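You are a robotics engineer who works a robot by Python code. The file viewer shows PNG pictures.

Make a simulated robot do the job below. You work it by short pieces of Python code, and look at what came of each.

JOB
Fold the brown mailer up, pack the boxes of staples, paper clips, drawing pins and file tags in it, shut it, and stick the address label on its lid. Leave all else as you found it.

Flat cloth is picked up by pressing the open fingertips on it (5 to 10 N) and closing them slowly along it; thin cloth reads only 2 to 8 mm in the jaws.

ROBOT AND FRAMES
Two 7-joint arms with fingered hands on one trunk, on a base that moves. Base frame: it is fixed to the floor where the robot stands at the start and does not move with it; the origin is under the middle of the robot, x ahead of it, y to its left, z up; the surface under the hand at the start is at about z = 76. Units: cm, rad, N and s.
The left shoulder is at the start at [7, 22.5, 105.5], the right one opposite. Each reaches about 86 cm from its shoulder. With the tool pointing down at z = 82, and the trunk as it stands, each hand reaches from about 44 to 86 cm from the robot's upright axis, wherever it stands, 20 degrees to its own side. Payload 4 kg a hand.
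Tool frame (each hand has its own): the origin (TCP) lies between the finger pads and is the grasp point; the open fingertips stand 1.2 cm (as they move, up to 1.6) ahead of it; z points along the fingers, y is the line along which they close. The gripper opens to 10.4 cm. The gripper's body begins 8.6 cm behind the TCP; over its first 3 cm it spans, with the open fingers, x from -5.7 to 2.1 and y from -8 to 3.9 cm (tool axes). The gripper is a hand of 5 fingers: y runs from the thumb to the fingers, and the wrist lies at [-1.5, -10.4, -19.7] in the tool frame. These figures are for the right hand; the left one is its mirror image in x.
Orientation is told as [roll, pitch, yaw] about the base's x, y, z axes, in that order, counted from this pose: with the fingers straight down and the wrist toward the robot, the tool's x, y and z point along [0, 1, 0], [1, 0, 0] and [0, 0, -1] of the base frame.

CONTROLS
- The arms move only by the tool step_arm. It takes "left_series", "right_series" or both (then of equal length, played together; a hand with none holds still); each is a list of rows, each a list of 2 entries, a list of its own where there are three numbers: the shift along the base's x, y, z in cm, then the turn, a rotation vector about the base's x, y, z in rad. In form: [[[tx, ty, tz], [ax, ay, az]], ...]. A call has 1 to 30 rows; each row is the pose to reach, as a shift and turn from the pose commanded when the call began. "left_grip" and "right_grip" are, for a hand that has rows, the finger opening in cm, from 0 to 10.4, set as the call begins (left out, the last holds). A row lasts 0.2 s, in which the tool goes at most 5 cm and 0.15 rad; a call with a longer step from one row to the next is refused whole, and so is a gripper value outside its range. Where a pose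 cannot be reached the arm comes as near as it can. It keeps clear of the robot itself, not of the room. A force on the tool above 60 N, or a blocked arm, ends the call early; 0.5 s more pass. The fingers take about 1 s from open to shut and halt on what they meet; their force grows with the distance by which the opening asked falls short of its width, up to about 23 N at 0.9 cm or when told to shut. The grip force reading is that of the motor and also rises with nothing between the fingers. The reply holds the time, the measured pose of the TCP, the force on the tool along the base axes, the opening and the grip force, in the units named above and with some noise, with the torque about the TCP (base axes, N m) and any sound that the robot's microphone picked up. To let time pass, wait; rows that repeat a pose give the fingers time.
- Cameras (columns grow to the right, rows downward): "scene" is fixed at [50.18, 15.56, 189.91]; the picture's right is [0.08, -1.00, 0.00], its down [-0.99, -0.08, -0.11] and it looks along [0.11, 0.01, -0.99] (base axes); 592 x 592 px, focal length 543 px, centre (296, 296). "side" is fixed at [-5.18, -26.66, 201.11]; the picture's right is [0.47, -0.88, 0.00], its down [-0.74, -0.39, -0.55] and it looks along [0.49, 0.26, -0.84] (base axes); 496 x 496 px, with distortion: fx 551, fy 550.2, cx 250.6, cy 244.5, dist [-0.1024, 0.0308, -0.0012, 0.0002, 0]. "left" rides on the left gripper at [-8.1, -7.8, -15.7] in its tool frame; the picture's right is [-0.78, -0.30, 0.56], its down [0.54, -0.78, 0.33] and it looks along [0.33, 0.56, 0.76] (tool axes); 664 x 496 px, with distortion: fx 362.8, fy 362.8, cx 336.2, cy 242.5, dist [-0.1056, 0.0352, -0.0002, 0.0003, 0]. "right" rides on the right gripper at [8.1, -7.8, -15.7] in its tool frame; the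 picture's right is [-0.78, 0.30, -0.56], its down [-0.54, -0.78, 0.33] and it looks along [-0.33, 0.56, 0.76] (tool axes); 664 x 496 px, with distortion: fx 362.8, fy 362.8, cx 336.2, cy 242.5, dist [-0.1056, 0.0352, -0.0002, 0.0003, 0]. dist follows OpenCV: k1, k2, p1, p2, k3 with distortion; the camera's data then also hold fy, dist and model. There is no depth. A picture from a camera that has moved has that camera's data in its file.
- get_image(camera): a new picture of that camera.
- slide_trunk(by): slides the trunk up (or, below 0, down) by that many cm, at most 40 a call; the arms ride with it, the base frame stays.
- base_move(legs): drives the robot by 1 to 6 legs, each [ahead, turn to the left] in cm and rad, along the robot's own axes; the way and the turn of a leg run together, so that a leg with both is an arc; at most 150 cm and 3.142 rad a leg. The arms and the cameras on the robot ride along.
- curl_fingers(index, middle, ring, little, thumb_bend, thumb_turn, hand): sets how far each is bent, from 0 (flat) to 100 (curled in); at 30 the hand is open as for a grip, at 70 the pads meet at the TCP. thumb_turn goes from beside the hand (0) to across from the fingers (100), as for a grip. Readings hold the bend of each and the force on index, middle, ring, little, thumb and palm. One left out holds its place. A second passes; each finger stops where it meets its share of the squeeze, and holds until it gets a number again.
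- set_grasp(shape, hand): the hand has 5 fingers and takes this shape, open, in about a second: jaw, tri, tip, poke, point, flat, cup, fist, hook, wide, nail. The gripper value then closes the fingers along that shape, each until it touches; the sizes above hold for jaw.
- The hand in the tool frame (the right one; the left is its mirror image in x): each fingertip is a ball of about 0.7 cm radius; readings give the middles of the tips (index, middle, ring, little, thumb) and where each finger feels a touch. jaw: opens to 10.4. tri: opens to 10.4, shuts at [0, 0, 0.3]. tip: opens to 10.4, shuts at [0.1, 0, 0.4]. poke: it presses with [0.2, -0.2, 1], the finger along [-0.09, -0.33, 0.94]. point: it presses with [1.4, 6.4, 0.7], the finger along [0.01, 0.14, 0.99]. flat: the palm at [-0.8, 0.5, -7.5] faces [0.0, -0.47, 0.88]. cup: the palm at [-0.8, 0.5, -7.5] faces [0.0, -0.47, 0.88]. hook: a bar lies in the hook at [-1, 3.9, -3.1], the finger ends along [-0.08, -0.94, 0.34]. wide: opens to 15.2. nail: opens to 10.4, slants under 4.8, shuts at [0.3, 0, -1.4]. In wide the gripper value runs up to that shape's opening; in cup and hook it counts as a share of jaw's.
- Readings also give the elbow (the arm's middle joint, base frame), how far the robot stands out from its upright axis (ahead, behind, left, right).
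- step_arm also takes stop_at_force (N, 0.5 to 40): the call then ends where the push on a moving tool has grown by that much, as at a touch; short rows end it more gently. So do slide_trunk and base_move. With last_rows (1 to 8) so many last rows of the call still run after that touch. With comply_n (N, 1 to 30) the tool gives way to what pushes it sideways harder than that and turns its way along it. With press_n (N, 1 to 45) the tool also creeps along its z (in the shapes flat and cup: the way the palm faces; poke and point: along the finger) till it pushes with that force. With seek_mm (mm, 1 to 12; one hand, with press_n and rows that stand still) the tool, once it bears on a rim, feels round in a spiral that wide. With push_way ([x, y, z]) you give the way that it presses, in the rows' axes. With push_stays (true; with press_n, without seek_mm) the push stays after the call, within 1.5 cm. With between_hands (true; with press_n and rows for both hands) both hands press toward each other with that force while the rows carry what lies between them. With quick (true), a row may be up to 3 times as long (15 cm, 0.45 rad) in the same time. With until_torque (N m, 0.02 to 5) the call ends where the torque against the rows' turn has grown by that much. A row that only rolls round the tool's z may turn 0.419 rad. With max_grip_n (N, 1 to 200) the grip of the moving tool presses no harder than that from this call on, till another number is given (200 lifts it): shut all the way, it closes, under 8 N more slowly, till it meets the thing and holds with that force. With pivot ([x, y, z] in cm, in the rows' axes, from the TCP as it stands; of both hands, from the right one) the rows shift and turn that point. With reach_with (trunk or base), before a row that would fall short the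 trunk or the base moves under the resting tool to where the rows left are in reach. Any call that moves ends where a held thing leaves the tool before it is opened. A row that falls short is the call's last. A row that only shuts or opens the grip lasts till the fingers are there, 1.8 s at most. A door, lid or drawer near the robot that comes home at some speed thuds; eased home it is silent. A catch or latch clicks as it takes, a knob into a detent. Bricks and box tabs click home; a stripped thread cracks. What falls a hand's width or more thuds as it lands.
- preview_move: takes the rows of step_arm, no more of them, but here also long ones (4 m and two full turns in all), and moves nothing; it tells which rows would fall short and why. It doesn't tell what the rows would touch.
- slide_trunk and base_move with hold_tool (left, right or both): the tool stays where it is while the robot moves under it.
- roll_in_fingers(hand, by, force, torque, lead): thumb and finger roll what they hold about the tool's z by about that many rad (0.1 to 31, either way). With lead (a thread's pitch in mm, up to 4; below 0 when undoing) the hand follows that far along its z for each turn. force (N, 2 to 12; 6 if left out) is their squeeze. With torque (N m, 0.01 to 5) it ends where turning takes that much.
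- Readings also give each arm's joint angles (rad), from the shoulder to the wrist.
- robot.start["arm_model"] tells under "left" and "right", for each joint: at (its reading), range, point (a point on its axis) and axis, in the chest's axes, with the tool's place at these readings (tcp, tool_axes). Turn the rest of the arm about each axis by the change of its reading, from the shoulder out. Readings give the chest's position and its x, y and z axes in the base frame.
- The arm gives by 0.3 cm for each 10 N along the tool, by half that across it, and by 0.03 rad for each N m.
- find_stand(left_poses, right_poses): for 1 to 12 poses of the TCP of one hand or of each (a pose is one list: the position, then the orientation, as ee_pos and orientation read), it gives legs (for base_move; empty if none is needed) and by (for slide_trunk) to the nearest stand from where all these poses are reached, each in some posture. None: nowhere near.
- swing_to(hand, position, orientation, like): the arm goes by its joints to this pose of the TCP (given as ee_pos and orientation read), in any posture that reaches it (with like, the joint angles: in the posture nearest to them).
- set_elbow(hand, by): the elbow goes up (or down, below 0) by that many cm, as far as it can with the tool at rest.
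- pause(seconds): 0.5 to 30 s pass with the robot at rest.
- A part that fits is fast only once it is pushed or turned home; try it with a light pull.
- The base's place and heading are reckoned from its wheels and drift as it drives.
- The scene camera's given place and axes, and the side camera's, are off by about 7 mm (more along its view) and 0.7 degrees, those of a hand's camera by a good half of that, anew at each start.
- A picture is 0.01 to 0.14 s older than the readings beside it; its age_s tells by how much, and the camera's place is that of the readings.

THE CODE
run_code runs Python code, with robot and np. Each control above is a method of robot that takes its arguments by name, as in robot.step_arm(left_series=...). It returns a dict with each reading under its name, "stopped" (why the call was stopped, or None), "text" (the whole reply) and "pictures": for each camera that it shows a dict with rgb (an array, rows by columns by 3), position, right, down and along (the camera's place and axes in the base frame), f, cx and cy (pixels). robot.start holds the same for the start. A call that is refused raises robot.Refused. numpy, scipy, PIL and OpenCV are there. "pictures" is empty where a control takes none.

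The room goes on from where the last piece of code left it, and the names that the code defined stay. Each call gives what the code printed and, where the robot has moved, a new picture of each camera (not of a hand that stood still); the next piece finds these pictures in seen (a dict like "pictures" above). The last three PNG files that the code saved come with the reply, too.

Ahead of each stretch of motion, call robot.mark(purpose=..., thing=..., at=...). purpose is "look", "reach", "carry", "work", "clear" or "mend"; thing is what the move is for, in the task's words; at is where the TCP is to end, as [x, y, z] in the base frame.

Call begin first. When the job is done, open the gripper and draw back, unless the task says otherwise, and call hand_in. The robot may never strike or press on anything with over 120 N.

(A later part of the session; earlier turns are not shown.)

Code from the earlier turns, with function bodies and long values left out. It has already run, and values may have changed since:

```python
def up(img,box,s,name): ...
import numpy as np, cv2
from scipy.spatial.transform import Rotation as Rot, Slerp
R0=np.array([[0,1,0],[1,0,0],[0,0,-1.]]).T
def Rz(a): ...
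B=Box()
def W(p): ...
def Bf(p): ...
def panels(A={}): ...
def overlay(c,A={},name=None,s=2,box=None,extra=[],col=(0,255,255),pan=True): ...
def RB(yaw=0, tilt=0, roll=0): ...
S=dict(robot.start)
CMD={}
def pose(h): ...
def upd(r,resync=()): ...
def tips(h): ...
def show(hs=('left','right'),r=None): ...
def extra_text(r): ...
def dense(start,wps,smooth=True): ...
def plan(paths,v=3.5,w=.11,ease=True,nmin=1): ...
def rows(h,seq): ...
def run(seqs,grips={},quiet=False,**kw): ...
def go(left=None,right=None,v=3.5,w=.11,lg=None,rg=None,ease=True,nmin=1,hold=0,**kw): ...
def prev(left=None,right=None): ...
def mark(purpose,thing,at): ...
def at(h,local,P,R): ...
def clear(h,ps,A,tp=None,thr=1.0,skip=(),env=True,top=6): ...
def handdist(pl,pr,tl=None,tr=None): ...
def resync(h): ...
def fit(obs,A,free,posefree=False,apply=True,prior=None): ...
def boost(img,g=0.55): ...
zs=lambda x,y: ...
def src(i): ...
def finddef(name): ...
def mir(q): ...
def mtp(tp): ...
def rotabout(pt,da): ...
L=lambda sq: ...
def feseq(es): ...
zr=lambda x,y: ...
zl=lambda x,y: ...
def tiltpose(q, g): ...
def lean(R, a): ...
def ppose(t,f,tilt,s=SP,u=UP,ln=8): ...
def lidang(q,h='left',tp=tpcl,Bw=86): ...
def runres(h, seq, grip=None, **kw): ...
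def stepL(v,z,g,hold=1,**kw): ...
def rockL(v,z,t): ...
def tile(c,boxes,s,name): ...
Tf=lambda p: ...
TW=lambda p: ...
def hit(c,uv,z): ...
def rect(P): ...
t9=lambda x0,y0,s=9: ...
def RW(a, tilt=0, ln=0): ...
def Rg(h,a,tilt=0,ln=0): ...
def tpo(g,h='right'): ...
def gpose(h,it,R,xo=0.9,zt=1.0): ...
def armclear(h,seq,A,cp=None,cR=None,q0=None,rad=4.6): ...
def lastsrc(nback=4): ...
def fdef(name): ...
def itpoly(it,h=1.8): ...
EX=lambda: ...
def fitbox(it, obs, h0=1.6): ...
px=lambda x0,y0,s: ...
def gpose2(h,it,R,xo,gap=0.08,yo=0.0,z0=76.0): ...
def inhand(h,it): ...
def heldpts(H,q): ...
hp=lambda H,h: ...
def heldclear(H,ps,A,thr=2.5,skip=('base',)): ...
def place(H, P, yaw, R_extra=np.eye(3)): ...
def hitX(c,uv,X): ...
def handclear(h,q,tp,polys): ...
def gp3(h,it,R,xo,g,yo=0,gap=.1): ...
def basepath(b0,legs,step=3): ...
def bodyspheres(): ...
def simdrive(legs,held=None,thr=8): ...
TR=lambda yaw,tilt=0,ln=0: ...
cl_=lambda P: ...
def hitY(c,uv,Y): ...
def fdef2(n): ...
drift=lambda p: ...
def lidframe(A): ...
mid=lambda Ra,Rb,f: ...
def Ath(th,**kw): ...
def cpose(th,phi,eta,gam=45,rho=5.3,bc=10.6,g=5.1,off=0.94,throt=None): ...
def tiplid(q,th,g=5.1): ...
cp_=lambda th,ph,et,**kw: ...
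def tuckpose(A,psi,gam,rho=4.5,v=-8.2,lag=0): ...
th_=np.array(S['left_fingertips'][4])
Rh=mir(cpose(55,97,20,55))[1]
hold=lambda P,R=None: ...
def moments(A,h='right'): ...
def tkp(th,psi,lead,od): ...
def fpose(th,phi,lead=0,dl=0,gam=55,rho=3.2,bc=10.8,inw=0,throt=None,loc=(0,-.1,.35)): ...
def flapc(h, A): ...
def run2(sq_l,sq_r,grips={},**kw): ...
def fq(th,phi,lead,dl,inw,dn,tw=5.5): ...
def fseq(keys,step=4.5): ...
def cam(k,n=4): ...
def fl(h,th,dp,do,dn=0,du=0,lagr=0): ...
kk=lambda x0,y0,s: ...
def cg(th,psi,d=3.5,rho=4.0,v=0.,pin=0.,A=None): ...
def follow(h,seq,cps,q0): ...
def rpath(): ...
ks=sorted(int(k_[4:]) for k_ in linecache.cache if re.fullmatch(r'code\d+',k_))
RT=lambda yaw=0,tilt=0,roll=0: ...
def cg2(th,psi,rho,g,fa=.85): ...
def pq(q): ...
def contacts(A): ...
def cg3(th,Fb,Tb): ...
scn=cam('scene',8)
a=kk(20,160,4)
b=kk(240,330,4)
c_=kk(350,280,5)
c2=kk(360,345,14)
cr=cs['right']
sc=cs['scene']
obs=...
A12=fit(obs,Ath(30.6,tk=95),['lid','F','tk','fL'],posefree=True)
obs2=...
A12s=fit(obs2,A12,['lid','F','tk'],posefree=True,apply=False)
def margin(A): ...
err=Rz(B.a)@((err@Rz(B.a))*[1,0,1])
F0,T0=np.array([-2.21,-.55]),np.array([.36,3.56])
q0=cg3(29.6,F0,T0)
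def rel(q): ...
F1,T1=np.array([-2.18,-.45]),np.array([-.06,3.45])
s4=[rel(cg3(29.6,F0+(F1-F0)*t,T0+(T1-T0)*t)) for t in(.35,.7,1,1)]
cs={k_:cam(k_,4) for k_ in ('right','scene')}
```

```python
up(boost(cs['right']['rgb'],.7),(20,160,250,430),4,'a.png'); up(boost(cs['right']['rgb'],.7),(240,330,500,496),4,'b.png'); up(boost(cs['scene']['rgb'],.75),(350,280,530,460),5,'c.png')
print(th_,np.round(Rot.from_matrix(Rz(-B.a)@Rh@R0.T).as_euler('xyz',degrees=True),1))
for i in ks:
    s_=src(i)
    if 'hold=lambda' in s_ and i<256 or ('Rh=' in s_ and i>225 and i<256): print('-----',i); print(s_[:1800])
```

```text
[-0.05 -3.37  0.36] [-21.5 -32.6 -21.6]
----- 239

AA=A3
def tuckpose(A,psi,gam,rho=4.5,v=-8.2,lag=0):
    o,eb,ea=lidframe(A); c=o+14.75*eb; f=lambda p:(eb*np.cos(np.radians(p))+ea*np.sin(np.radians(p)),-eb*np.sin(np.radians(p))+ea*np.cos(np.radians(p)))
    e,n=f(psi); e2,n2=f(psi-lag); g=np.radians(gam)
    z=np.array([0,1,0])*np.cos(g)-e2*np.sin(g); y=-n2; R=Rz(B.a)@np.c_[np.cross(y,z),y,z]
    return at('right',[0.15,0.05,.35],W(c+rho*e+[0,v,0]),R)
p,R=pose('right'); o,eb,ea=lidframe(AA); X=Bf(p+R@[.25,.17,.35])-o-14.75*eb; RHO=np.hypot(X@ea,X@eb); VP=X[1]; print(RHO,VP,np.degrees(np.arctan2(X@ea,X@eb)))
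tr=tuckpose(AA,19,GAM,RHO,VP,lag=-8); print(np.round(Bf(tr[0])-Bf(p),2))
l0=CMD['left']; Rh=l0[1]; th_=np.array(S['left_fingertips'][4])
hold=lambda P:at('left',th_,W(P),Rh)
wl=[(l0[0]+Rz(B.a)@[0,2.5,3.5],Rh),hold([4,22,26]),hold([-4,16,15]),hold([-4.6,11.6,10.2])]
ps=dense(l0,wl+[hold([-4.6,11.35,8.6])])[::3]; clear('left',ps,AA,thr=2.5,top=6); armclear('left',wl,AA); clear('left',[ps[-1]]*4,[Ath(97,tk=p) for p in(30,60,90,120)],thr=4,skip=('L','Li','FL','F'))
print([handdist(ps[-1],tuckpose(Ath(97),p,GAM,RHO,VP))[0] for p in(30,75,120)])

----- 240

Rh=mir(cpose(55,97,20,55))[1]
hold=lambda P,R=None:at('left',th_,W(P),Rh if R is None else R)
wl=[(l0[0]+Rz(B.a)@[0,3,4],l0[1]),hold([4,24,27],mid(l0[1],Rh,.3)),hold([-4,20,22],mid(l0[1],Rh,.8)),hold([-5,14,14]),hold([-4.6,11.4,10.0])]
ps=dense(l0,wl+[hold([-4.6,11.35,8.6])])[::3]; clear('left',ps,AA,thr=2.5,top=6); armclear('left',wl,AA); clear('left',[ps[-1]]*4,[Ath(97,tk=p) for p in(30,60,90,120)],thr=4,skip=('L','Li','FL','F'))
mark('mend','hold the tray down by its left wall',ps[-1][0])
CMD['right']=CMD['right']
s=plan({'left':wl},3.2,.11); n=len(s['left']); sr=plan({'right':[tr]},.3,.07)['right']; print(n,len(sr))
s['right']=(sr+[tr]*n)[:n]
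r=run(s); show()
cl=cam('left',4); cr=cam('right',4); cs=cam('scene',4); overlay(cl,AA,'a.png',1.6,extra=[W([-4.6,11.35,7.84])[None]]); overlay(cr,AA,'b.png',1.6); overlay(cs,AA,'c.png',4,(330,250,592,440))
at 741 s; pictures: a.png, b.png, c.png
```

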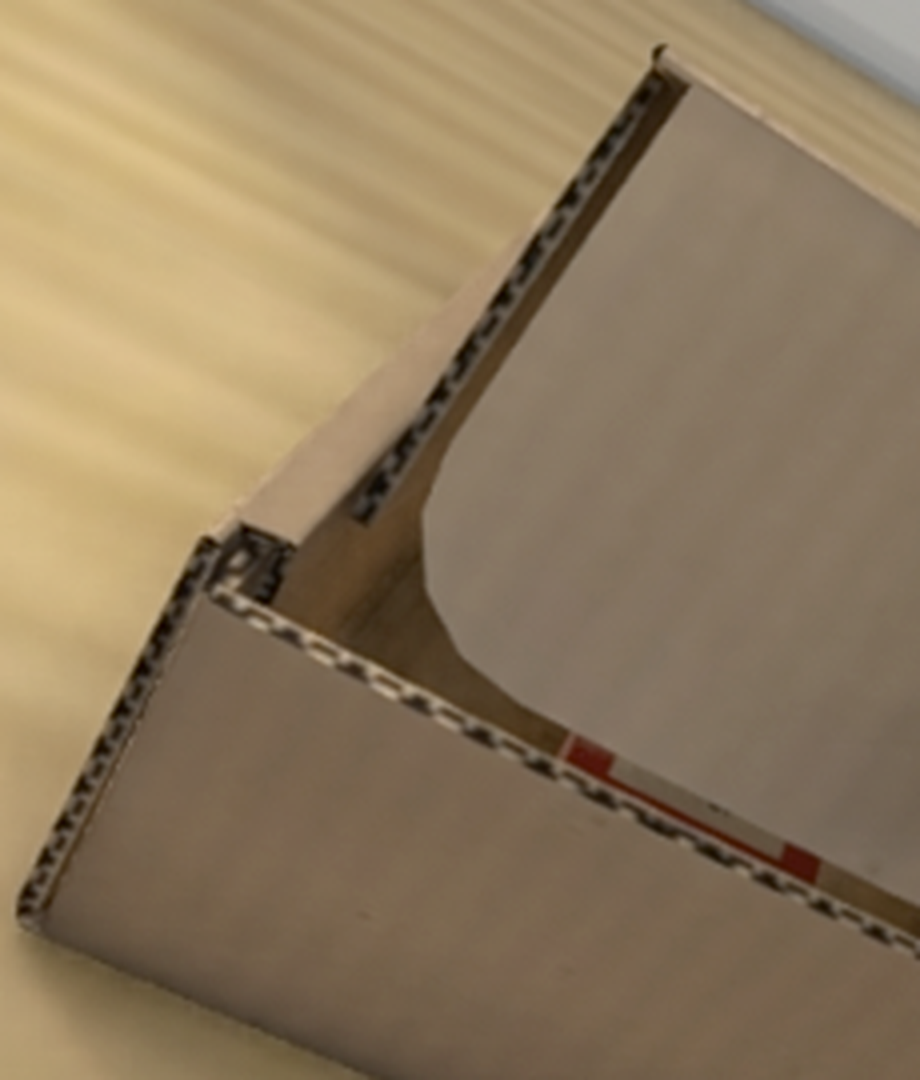

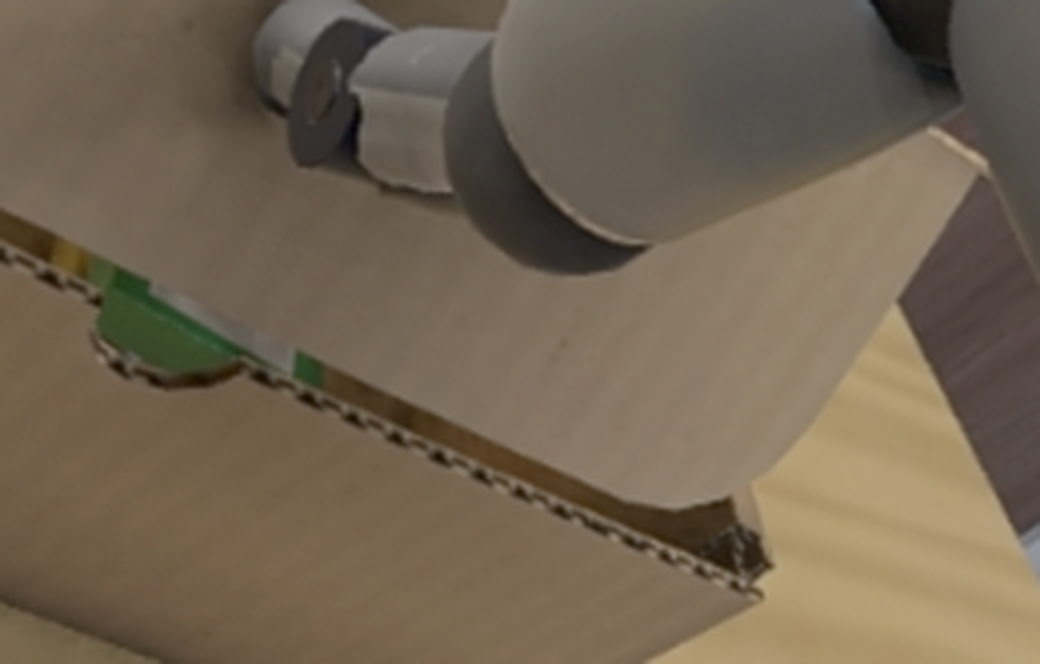

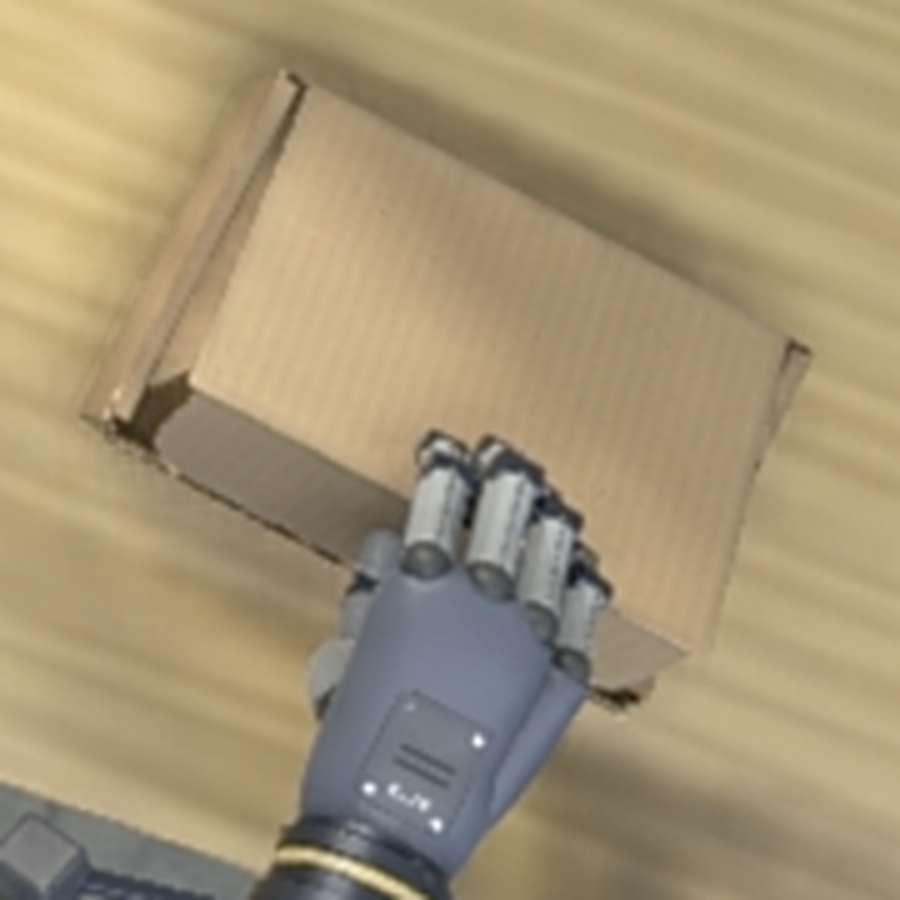

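```python
a=kk(20,160,4); b=kk(240,330,4); c_=kk(350,280,5); c2=kk(360,345,14); cr=cs['right']; sc=cs['scene']
obs=[(cr,a(660,53),'lid',2),(cr,a(218,534),'L',3),(cr,a(28,922),'L',0),(cr,a(216,594),'F',2),(cr,a(361,518),'fL',5),(cr,a(570,735),'tk',(3,4)),(cr,a(900,898),'tk',(3,4)),(cr,a(700,846),'F',(2,3)),(cr,a(340,1064),'F',(0,1)),
     (cr,b(990,174),'lid',3),(cr,b(760,594),'F',3),(cr,b(560,471),'tk',(3,4)),(cr,b(860,357),'tk',(0,1)),(cr,a(535,320),'tk',(6,7))]
A13=fit(obs,Ath(28.4,tk=93),['lid','F','tk','fL'],posefree=True); print(180-A13['B']-A13['lid'],margin(A13)); contacts(A13); AA=dict(A13)
print('box T',Tf(B.o),B.a)
tl=np.array(S['left_fingertips']); print(tl)
for yaw,tilt in((-85,35),(-75,35)):
    Rl=RB(yaw,tilt); mt=(tl[0]+tl[1])/2; qh=at('left',mt,W([-1.5,11.55,8.55]),Rl)
    wl=[(W([-17,30,16]),mid(CMD['left'][1],Rl,.5)),(qh[0]+Rz(B.a)@[-2,5,4.5],mid(CMD['left'][1],Rl,.92)),(qh[0]+Rz(B.a)@[0,.7,1.3],Rl)]
    ps=dense(CMD['left'],wl+[qh])[::8]+[qh]; clear('left',ps,AA,tl,thr=1.5); print(np.round([Bf(qh[0]+Rl@t) for t in tl],1).tolist(),min(handdist(q,pose('right'),tl,tpo(3.3)) for q in ps[::4]))
    prev(left=wl+[qh]); armclear('left',wl+[qh],AA)
```

```text
{'lid': 63.4, 'F': 84.5, 'tk': 90.6, 'fL': 88.5} pose [ 0.62 -0.07 -0.37] res(mm) [ 0.1  0.6  0.1  0.1 -1.  -0.4 -0.2 -0.  -0.4  0.8 -0.2 -0.   0.4 -1.1
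  0.2 -0.4  2.1  0.  -0.2  0.4  0.3]
27.540834983067548 (np.float64(-0.29), np.float64(0.62))
tip 0 [-1.66 -0.84]; tip 1 [-1.64 -1.  ]; tip 2 [-1.24 -0.93]; tip 3 [-0.22 -1.38]; tip 4 [ 3.19 -0.65]; 
box T [49.22378699 -0.30975238 76.28      ] -23.96140124773594
[[-0.58  2.14  0.44]
 [ 1.12  2.21  0.39]
 [ 2.7   2.15 -0.03]
 [ 4.2   2.35 -1.2 ]
 [-0.04 -2.16  0.31]]
left [(0.0, 'indextip', 'L', '@58'), (0.0, 'indextip', 'fL', '@58'), (0.1, 'indextip', 'Li', '@58'), (0.1, 'middletip', 'L', '@58'), (0.2, 'index', 'fL', '@58'), (0.2, 'middle', 'fL', '@58'), (0.2, 'middletip', 'fL', '@58'), (0.3, 'middletip', 'Li', '@58'), (0.4, 'indextip', 'FL', '@58'), (0.4, 'middle', 'lid', '@58'), (0.4, 'ringtip', 'L', '@58'), (0.6, 'index', 'lid', '@58')]
[[-2.3, 11.5, 8.5], [-0.7, 11.6, 8.6], [0.9, 12.0, 8.9], [2.3, 12.7, 10.0], [-2.1, 15.1, 6.1]] (9.5, 'index', 'indextip')
preview: left hand would fall short: row 5, 6, 7, 8, 9, 10, 11, 12, 13 (row 5: joint 7 at its end (1 is at the shoulder); short by 1.7 cm and 0.105 rad; another posture of the arm reaches the last pose; with reach_with the robot looks for a place from which the rows are in reach)
left fingertips at the last pose, as now bent (base frame): [[53.0, -3.5, 85.1], [54.6, -4.1, 85.1], [56.2, -4.5, 85.5], [57.8, -4.5, 86.6], [54.8, -0.3, 82.7]]
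[-17.  30.  16.] err 3.7 mar 0.02 j7 reach 40.4 elb [-50.  45.  51.] disp 20.0
[-4. 19. 12.] err 5.0 mar 0.02 j1 reach 44.1 elb [-37.  38.  50.] disp 14.0
[-2. 14.  9.] err 15.5 mar 0.02 j1 reach 48.0 elb [-37.  38.  51.] disp 20.3
[-2. 14.  8.] err 9.2 mar 0.02 j1 reach 42.9 elb [-37.  38.  50.] disp 16.0
left [(-0.1, 'indextip', 'fL', '@55'), (0.0, 'index', 'fL', '@55'), (0.1, 'indextip', 'L', '@55'), (0.1, 'indextip', 'Li', '@55'), (0.1, 'middletip', 'L', '@55'), (0.3, 'middle', 'fL', '@55'), (0.3, 'middletip', 'Li', '@55'), (0.3, 'middletip', 'fL', '@55'), (0.4, 'index', 'lid', '@55'), (0.4, 'indextip', 'FL', '@55'), (0.5, 'middle', 'lid', '@55'), (0.6, 'ringtip', 'L', '@55')]
[[-2.3, 11.3, 8.5], [-0.7, 11.8, 8.6], [0.8, 12.4, 8.9], [2.1, 13.3, 10.0], [-2.7, 15.0, 6.1]] (9.9, 'index', 'indextip')
preview: left hand would fall short: row 5, 6, 7, 8, 9, 10, 11, 12 (row 5: joint 7 at its end (1 is at the shoulder); short by 1.1 cm and 0.07 rad; another posture of the arm reaches the last pose; with reach_with the robot looks for a place from which the rows are in reach)
left fingertips at the last pose, as now bent (base frame): [[53.0, -3.7, 85.1], [54.7, -4.0, 85.1], [56.3, -4.1, 85.5], [57.8, -3.8, 86.6], [54.2, -0.2, 82.7]]
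[-17.  30.  16.] err 2.0 mar 0.02 j7 reach 36.3 elb [-65.  48.  36.] disp 22.4
[-4. 18. 12.] err 3.4 mar 0.02 j3 reach 45.5 elb [-39.  41.  44.] disp 11.4
[-2. 14.  9.] err 3.7 mar 0.02 j3 reach 47.8 elb [-35.  37.  43.] disp 10.0
[-2. 13.  8.] err 3.7 mar 0.02 j3 reach 48.4 elb [-34.  37.  42.] disp 9.3
at 741 s; pictures: scene, side
```

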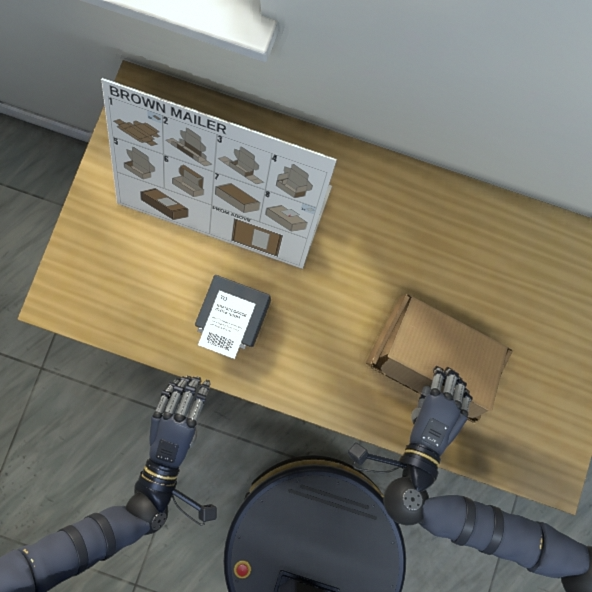

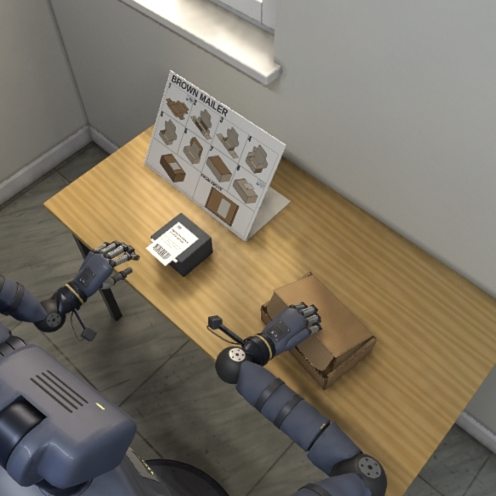

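```python
for yaw,tilt,roll in((-60,35,0),(-50,35,0),(-50,35,-12),(-42,40,-15)):
    Rl=RB(yaw,tilt,roll); qh=at('left',tl[0],W([-1.,11.45,8.55]),Rl)
    wl=[(W([-14,28,16]),mid(CMD['left'][1],Rl,.4)),(qh[0]+Rz(B.a)@[-2,4,4.5],mid(CMD['left'][1],Rl,.9)),(qh[0]+Rz(B.a)@[0,.6,1.3],Rl)]
    ps=dense(CMD['left'],wl+[qh])[::8]+[qh]; print(yaw,tilt,roll); clear('left',ps,AA,tl,thr=1.2); print(np.round([Bf(qh[0]+Rl@t) for t in tl],1).tolist(),min(handdist(q,pose('right'),tl,tpo(3.3)) for q in ps[::4]))
    s=plan({'left':wl+[qh]},4.5,.14,False); print(robot.preview_move(left_series=rows('left',s['left']))['text'][:170])
```

```text
-60 35 0
left [(-0.0, 'indextip', 'fL', '@48'), (0.1, 'index', 'fL', '@48'), (0.1, 'indextip', 'L', '@48'), (0.1, 'indextip', 'Li', '@48'), (0.3, 'middletip', 'L', '@48'), (0.4, 'index', 'lid', '@48'), (0.8, 'indextip', 'lid', '@47'), (0.8, 'middletip', 'Li', '@48'), (0.8, 'middletip', 'fL', '@48'), (0.9, 'middle', 'fL', '@48'), (0.9, 'middle', 'lid', '@48'), (1.0, 'indextip', 'FL', '@48')]
[[-1.0, 11.5, 8.5], [0.5, 12.3, 8.6], [1.7, 13.3, 8.9], [2.8, 14.5, 10.0], [-2.3, 14.8, 6.2]] (9.1, 'index', 'indextip')
every row is in reach
left fingertips at the last pose, as now bent (base frame): [[54.2, -4.1, 85.1], [55.9, -4.0, 85.1], [57.5, -3.6, 85.5], [58.9, -3.0, 86.6], [54.5, 
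-50 35 0
left [(-0.0, 'indextip', 'fL', '@48'), (0.1, 'index', 'fL', '@48'), (0.1, 'indextip', 'L', '@48'), (0.1, 'indextip', 'Li', '@48'), (0.3, 'index', 'lid', '@47'), (0.4, 'middletip', 'L', '@48'), (0.7, 'indextip', 'lid', '@46'), (1.0, 'indextip', 'FL', '@48'), (1.0, 'middletip', 'Li', '@48'), (1.1, 'middle', 'fL', '@48'), (1.1, 'middletip', 'fL', '@48'), (1.2, 'middle', 'lid', '@48')]
[[-1.0, 11.5, 8.5], [0.3, 12.5, 8.6], [1.3, 13.8, 8.9], [2.2, 15.1, 10.0], [-2.9, 14.6, 6.2]] (9.0, 'index', 'indextip')
every row is in reach
left fingertips at the last pose, as now bent (base frame): [[54.2, -4.1, 85.1], [55.9, -3.7, 85.1], [57.4, -3.1, 85.5], [58.6, -2.2, 86.6], [53.8, 
-50 35 -12
left [(-0.0, 'indextip', 'fL', '@48'), (0.1, 'indextip', 'L', '@48'), (0.1, 'indextip', 'Li', '@48'), (0.1, 'middletip', 'L', '@48'), (0.3, 'index', 'fL', '@48'), (0.7, 'index', 'lid', '@48'), (0.7, 'middletip', 'Li', '@48'), (0.9, 'indextip', 'lid', '@47'), (0.9, 'middletip', 'fL', '@48'), (1.0, 'indextip', 'FL', '@48'), (1.1, 'ringtip', 'L', '@48'), (1.2, 'middle', 'fL', '@48')]
[[-1.0, 11.5, 8.5], [0.4, 12.3, 8.3], [1.6, 13.5, 8.4], [2.7, 14.8, 9.2], [-2.8, 14.5, 6.1]] (9.6, 'index', 'indextip')
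every row is in reach
left fingertips at the last pose, as now bent (base frame): [[54.2, -4.1, 85.1], [55.9, -3.9, 84.9], [57.5, -3.5, 85.0], [59.0, -2.7, 85.8], [53.8, 
-42 40 -15
left [(-0.0, 'indextip', 'fL', '@48'), (0.1, 'indextip', 'L', '@48'), (0.1, 'indextip', 'Li', '@48'), (0.2, 'middletip', 'L', '@48'), (0.5, 'index', 'fL', '@48'), (0.8, 'middletip', 'Li', '@48'), (1.0, 'index', 'lid', '@48'), (1.0, 'indextip', 'FL', '@48'), (1.0, 'middletip', 'fL', '@48'), (1.1, 'indextip', 'lid', '@47')]
[[-1.0, 11.5, 8.5], [0.3, 12.5, 8.3], [1.4, 13.7, 8.3], [2.3, 15.2, 9.0], [-3.1, 14.1, 5.8]] (9.9, 'index', 'indextip')
every row is in reach
left fingertips at the last pose, as now bent (base frame): [[54.2, -4.1, 85.1], [55.8, -3.7, 84.8], [57.4, -3.1, 84.9], [58.8, -2.1, 85.6], [53.5,
at 741 s; pictures: scene, side
```

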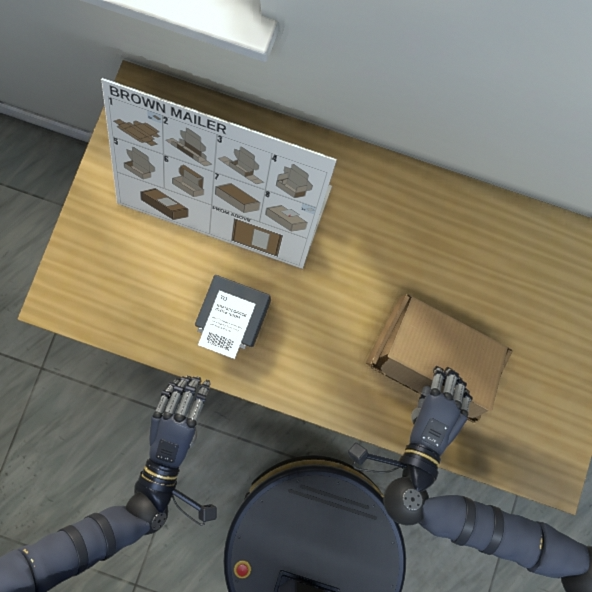

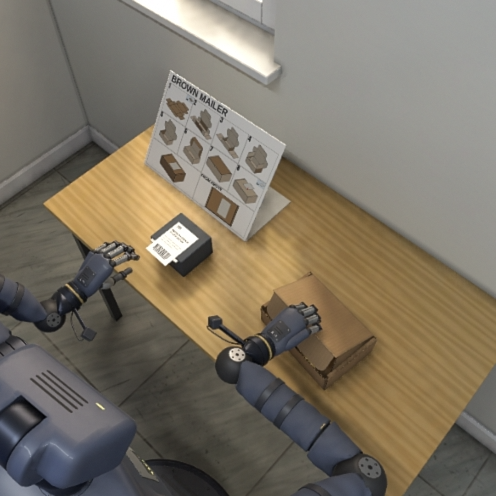

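```python
Rl=RB(-55,38,-10); qh=at('left',tl[0],W([0.5,11.45,8.55]),Rl)
wl=[(W([-14,28,16]),mid(CMD['left'][1],Rl,.4)),(qh[0]+Rz(B.a)@[-2,4,4.5],mid(CMD['left'][1],Rl,.9)),(qh[0]+Rz(B.a)@[0,.6,1.2],Rl)]
ps=dense(CMD['left'],wl)[::8]; clear('left',ps,AA,tl,thr=2.5,top=4)
mark('mend','hold the tray of the mailer down by its left wall',qh[0])
r=go(left=wl,v=4,w=.125,quiet=True); show()
cs={k_:cam(k_,3) for k_ in ('left','right','scene','side')}
tipL=tips('left')[0]; print(Bf(tipL))
overlay(cs['left'],AA,'a.png',1.5,extra=[tipL[None]]); overlay(cs['right'],AA,'b.png',3,box=(20,130,320,420),extra=[tipL[None]]); overlay(cs['scene'],AA,'c.png',6,box=(330,270,490,430),extra=[tipL[None]])
```

```text
left [(0.7, 'indextip', 'fL', '@47'), (1.0, 'indextip', 'lid', '@47'), (1.1, 'index', 'fL', '@47'), (1.1, 'index', 'lid', '@47'), (1.3, 'indextip', 'L', '@47'), (1.5, 'middletip', 'L', '@47'), (1.5, 'middletip', 'fL', '@47'), (1.6, 'indextip', 'Li', '@47')]
left box [-0.22 13.73  8.92] rpy [-10. -38. -55.] err [-0.16 -0.24  0.23] F(box) [ 0.6 -0.1  0.5] w 2.81 ff [0.1, 0.1, 0.0, 0.0, 0.1, 0.1] q [ 0.81  0.4  -0.6   0.92 -1.16  1.11  1.81]
right box [-5.42  0.9  13.3 ] rpy [  0.3 -34.7   0.9] err [-0.08  0.05 -0.09] F(box) [-2.9 -0.5  2.6] w 3.01 ff [0.5, 0.1, 0.1, 0.0, 2.9, 0.0] q [ 1.08  0.32 -1.58  1.86 -0.17 -1.7   1.64]
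t 744.2 stopped: None
[ 0.33657072 11.81225153  9.97472589]
at 744 s; pictures: scene, right, left, side, a.png, b.png, c.png
```

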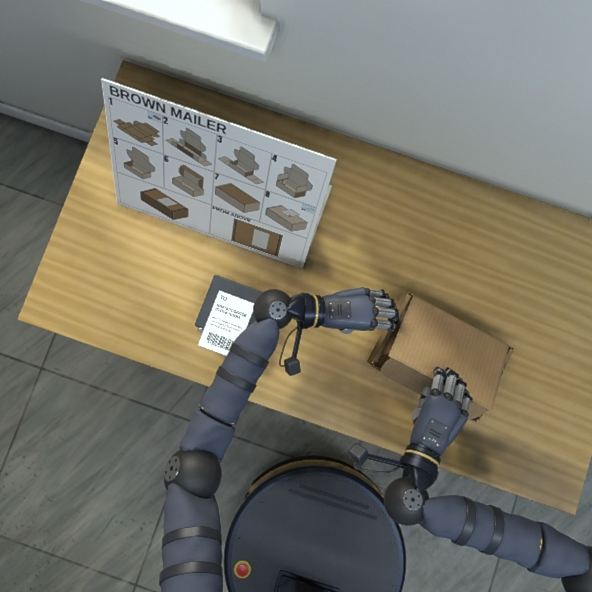

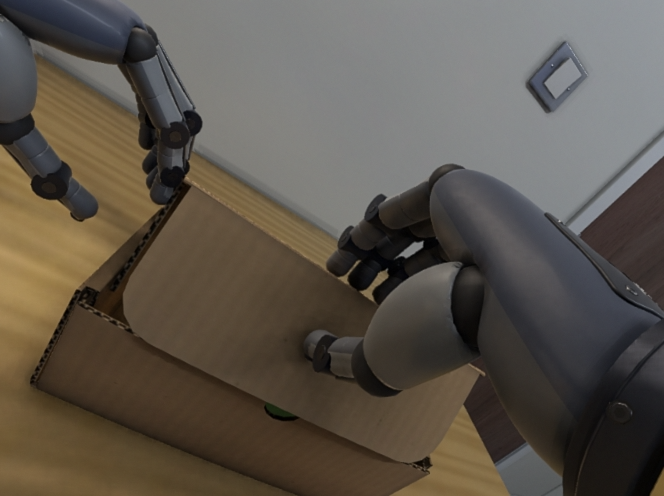

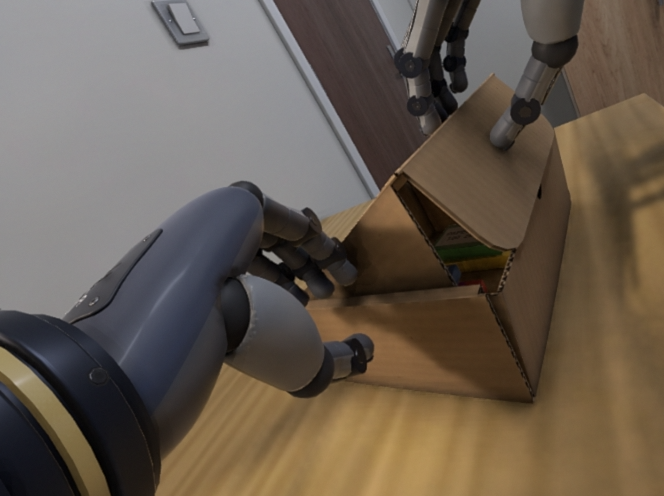

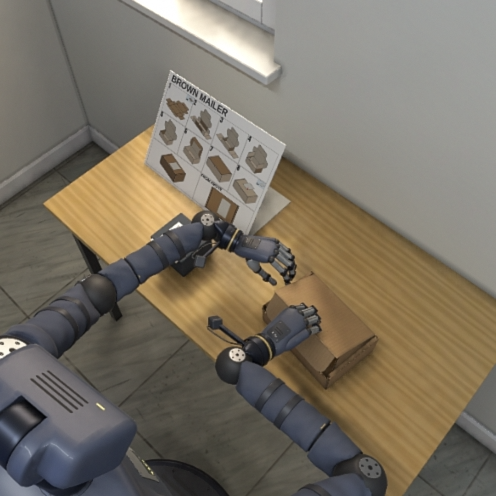

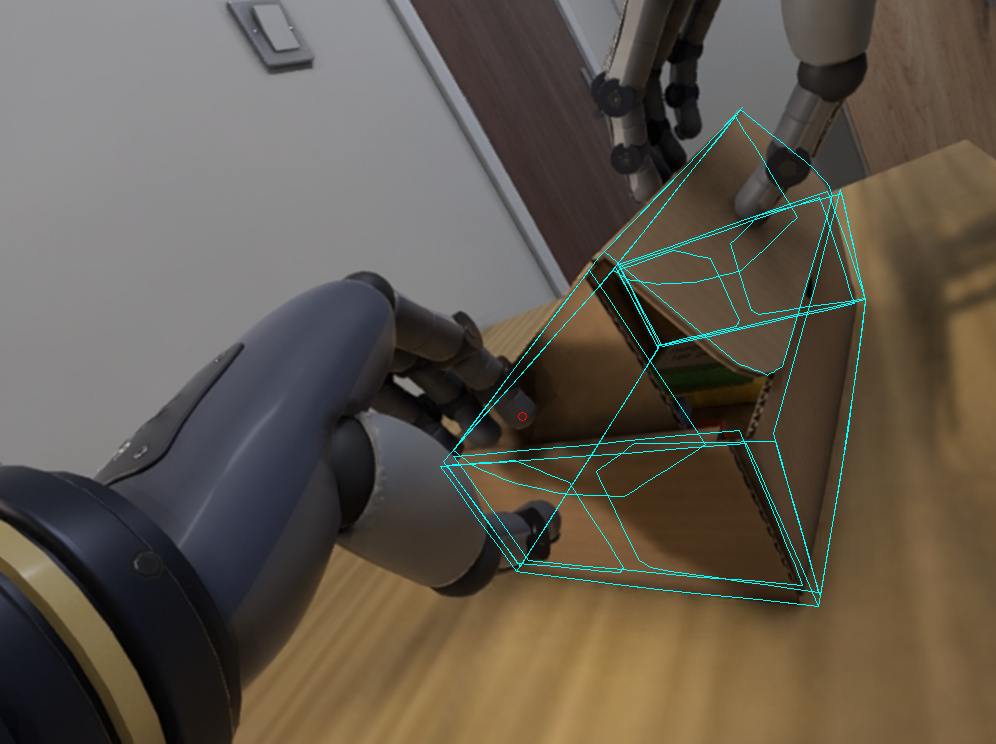

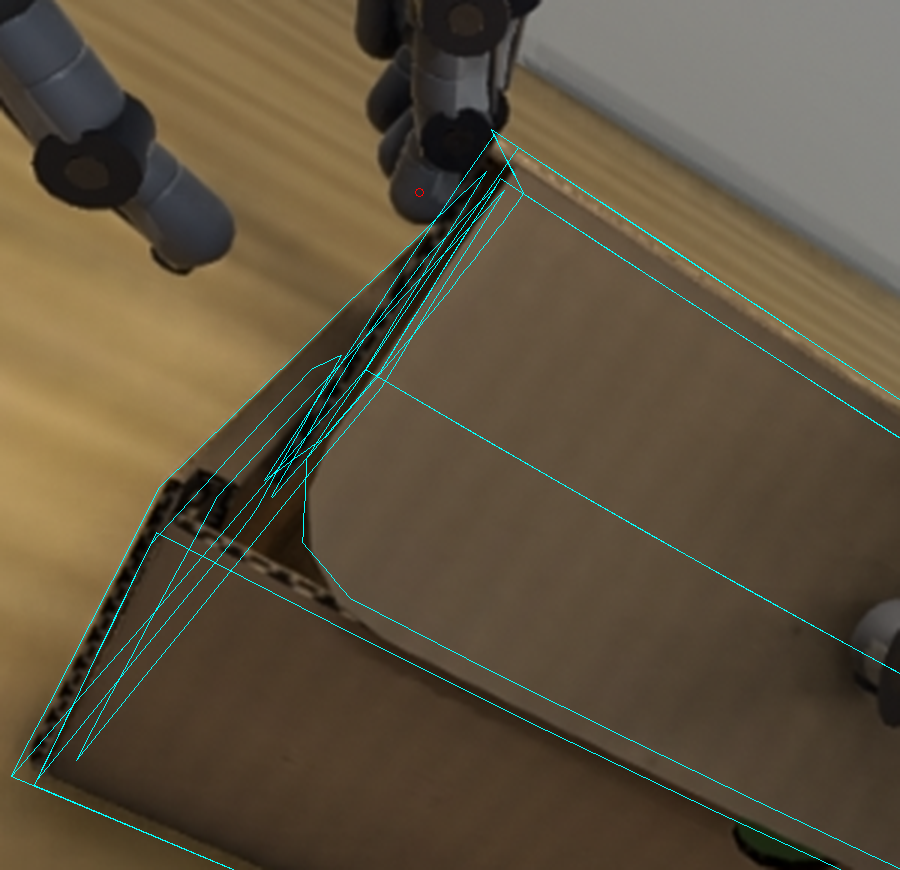

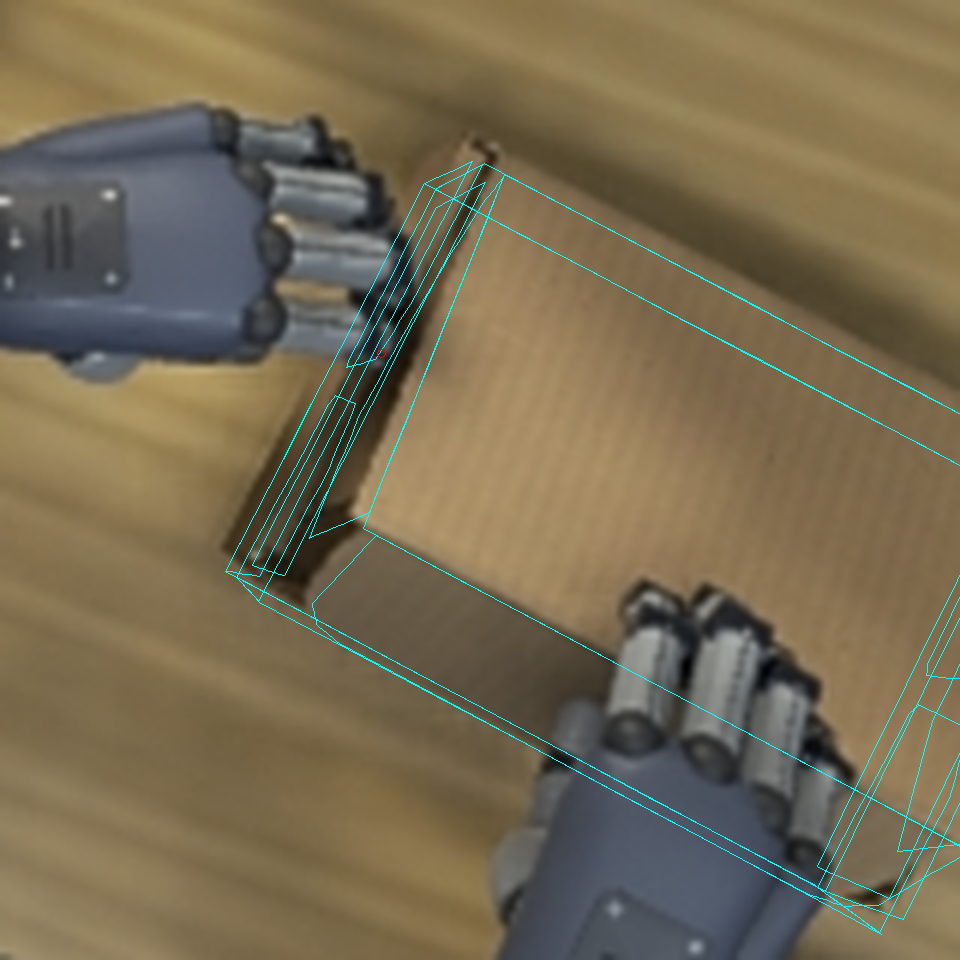

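```python
up(boost(cs['left']['rgb'],.6),(380,60,600,420),3,'a.png'); up(boost(cs['left']['rgb'],.6),(460,170,580,310),7,'b.png'); up(boost(cs['right']['rgb'],.6),(240,330,500,496),4,'c.png')
```

```text
at 744 s; pictures: a.png, b.png, c.png
```

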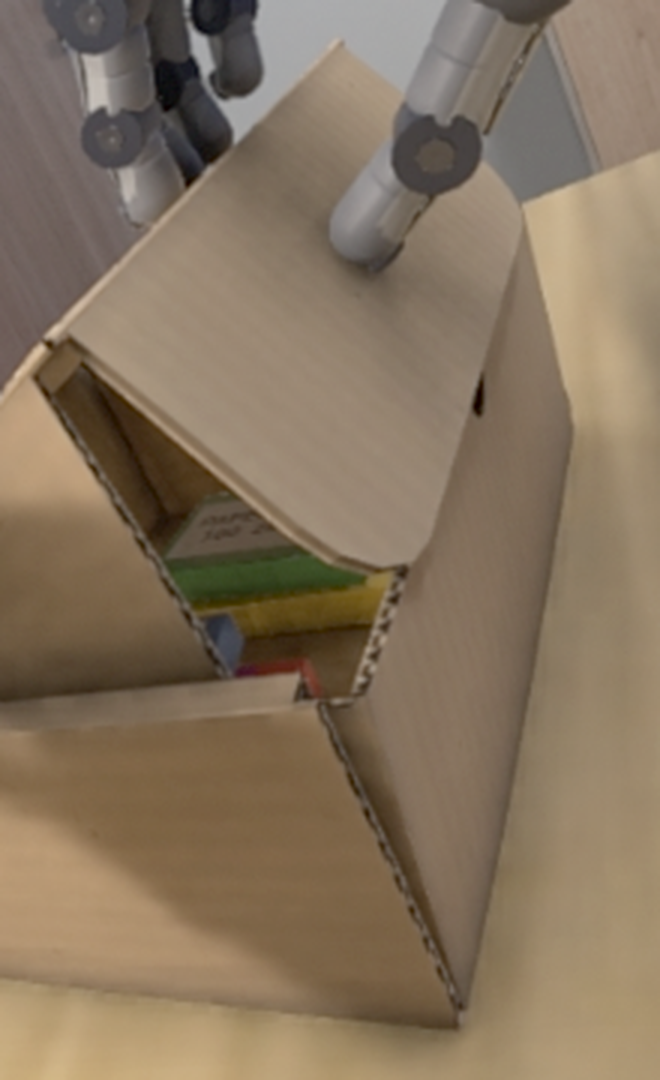

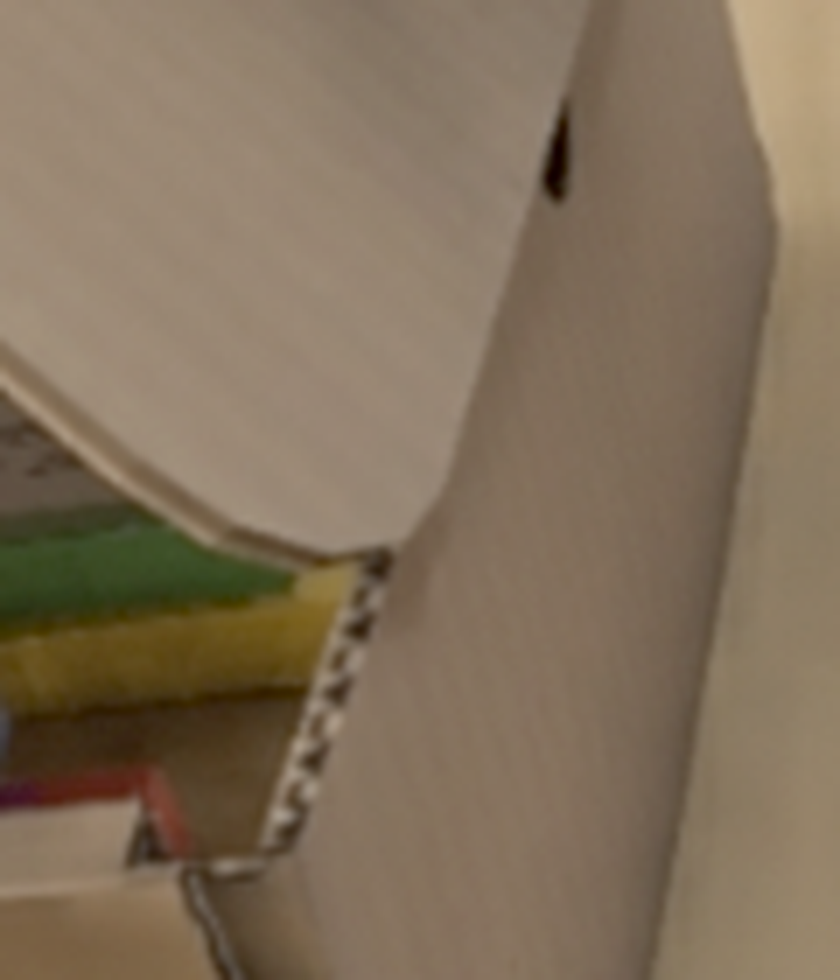

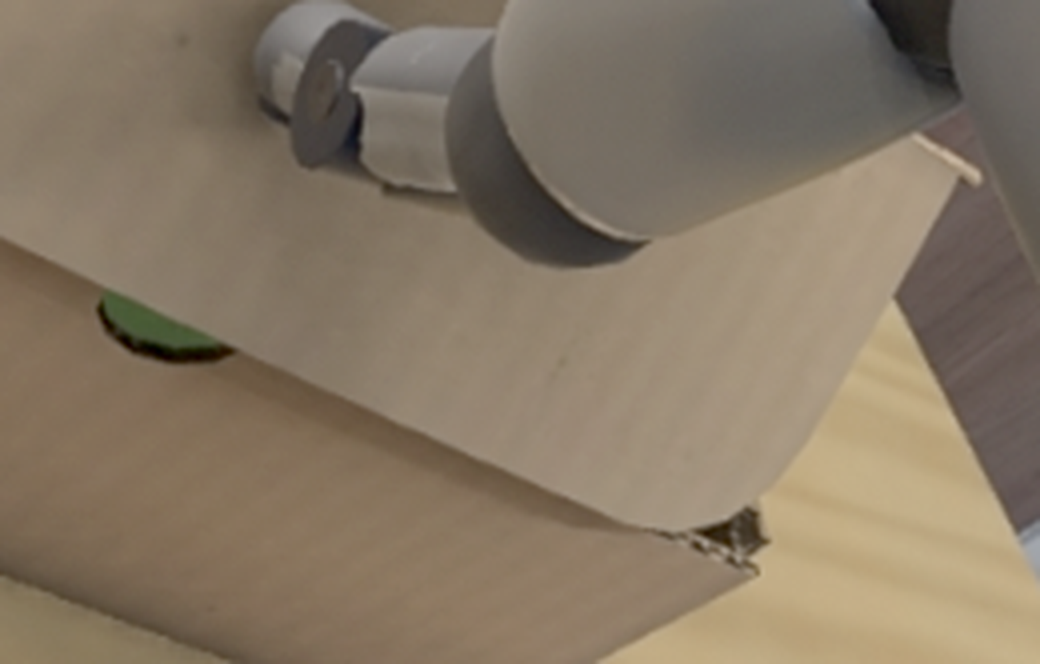

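```python
a=kk(380,60,3); b=kk(460,170,7); c_=kk(240,330,4); d_=kk(20,130,3); hq=kk(0,0,1.5); cl,cr=cs['left'],cs['right']
obsL=[(cl,a(48,345),'lid',2),(cl,a(337,44),'lid',3),(cl,a(459,1022),'L',0),(cl,a(322,704),'L',3),(cl,a(100,722),'L',(2,3)),(cl,a(100,990),'L',(0,1)),(cl,a(358,698),'F',2),(cl,a(572,425),'R',0),
      (cl,b(480,385),'tk',(3,4)),(cl,a(495,300),'tk',(3,4)),(cl,a(200,462),'tk',(6,7)),(cl,a(130,535),'fL',(5,6)),(cl,a(210,660),'fL',(5,6)),(cl,hq(520,352),'lid',(1,2))]
obsR=[(cr,d_(490,142),'lid',2),(cr,d_(178,480),'L',3),(cr,d_(36,762),'L',0),(cr,d_(180,516),'F',2),(cr,c_(980,178),'lid',3),(cr,c_(757,570),'F',3),(cr,c_(20,248),'tk',(3,4)),(cr,c_(560,502),'tk',(3,4)),(cr,c_(860,350),'tk',(0,1)),(cr,d_(200,850),'F',(0,1))]
ob,ab=B.o.copy(),B.a
AL=fit(obsL,AA,['lid','F','tk'],posefree=True); print(180-AL['B']-AL['lid'],margin(AL),'L index',np.round(Bf(tips('left')[0]),2)); oL,aL=B.o.copy(),B.a; overlay(cl,AL,'a.png',3,box=(300,60,600,420))
B.o,B.a=ob.copy(),ab
AR=fit(obsR,AA,['lid','F','tk'],posefree=True); print(180-AR['B']-AR['lid'],margin(AR),'L index',np.round(Bf(tips('left')[0]),2)); contacts(AR); oR,aR=B.o.copy(),B.a
B.o,B.a=ob.copy(),ab
A14=fit(obsL+obsR,AA,['lid','F','tk'],posefree=True); print(180-A14['B']-A14['lid'],margin(A14),'L index',np.round(Bf(tips('left')[0]),2)); contacts(A14)
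```

```text
{'lid': 64.3, 'F': 86.2, 'tk': 86.8} pose [ 0.53 -0.08 -0.07] res(mm) [-0.9  1.2 -0.7  1.2  1.3  0.7 -0.3  0.4 -0.5 -0.7 -0.  -1.5  0.8 -1.3
 -1.4  0.3 -1.2  0.2  0.  -1.3]
26.644912912048028 (np.float64(-0.93), np.float64(0.56)) L index [-0.21 11.89  9.97]
{'lid': 64.8, 'F': 85.7, 'tk': 84.6} pose [ 0.26 -0.11 -0.27] res(mm) [-0.   0.7 -0.3 -0.2 -1.4  0.3 -0.1 -0.2 -0.7  0.3  1.7 -0.1 -0.3 -1.
  1.3 -1.7]
26.152484386342792 (np.float64(-1.09), np.float64(0.55)) L index [ 0.02 11.92  9.97]
tip 0 [-1.56 -0.85]; tip 1 [-1.62 -0.84]; tip 2 [-1.22 -0.88]; tip 3 [-0.15 -1.26]; tip 4 [ 3.18 -0.48]; 
{'lid': 64.5, 'F': 85.2, 'tk': 86.3} pose [ 0.42 -0.1  -0.41] res(mm) [-0.   1.5  1.3  0.8  1.7  0.9  0.   0.5 -0.5 -0.9  1.7 -1.4  2.7 -1.6
 -0.1  2.  -1.5 -0.2 -0.3 -2.   0.7 -0.4  0.4 -1.3 -0.5 -1.1  0.2 -0.9
 -1.  -1.3  1.4 -0.6 -2.6 -3.1 -0.3 -3.2]
26.39504867323481 (np.float64(-0.84), np.float64(0.53)) L index [-0.17 11.91  9.97]
tip 0 [-1.41 -0.73]; tip 1 [-1.48 -0.71]; tip 2 [-1.08 -0.76]; tip 3 [-0.01 -1.13]; tip 4 [ 3.31 -0.69];
at 744 s; pictures: a.png
```

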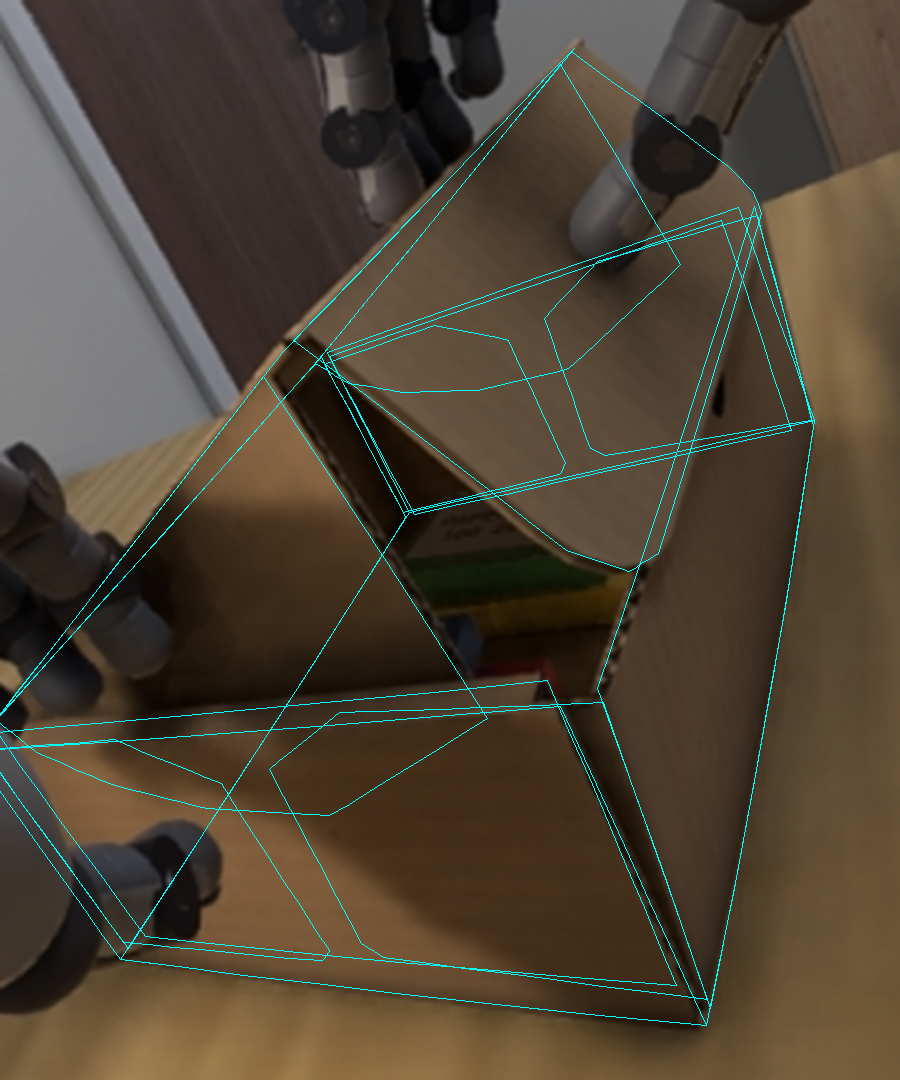

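```python
AA=dict(A14)
q=(CMD['left'][0]+Rz(B.a)@[.2,-.47,-1.3],CMD['left'][1])
r=run({'left':[(CMD['left'][0]+Rz(B.a)@[.1,-.35,-.6],q[1]),q]},quiet=True); print(np.round(Bf(tips('left')[0]),2),S['left_ft_force'])
r=upd(robot.step_arm(left_series=[[[0,0,0],[0,0,0]]]*6,press_n=14,push_way=[0,0,-1],push_stays=True)); resync('left'); show(); print(extra_text(r)); print(np.round([Bf(x) for x in tips('left')],2))
cs={k_:cam(k_,3) for k_ in ('left','right')}
overlay(cs['left'],AA,'a.png',3,box=(300,60,600,420)); up(boost(cs['right']['rgb'],.6),(20,130,320,420),3,'b.png')
```

```text
[ 0.16 11.59  8.88] [0.1, 1.3, -0.1]
left box [-0.48 13.5   7.26] rpy [ -9.2 -39.2 -54.9] err [-0.08  0.15  0.37] F(box) [-2.3  1.8 14.9] w 2.97 ff [1.6, 12.8, 0.1, 0.0, 0.0, 0.0] q [ 0.81  0.36 -0.59  0.84 -1.13  1.13  1.71]
right box [-6.01  1.02 13.4 ] rpy [  0.2 -35.    1.3] err [-0.24  0.11  0.01] F(box) [-1.4  0.6  2.4] w 2.98 ff [0.3, 0.0, 0.1, 0.1, 2.5, 0.0] q [ 1.08  0.32 -1.58  1.86 -0.17 -1.7   1.64]
t 746.7 stopped: None
['left_mean force: [-0.52, 2.33, 9.37]', 'left_still pressing with: 14', 'left_touch: [[-0.54, 2.08, 1.08], [0.88, 2.0, 1.26], -, -, -]', 'right_mean force: [-1.25, 0.33, 1.64]', 'right_touch: [[0.56, 1.63, 0.71], -, -, -, [-0.42, -2.47, 1.08]]', "left joints allow a turn about the tool's z of: [0.349, -0.698]"]
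[[-0.   11.56  8.45]
 [ 1.6  12.31  8.25]
 [ 2.81 13.47  8.31]
 [ 3.93 14.77  9.14]
 [-1.4  14.67  5.66]]
at 747 s; pictures: scene, left, side, a.png, b.png
```

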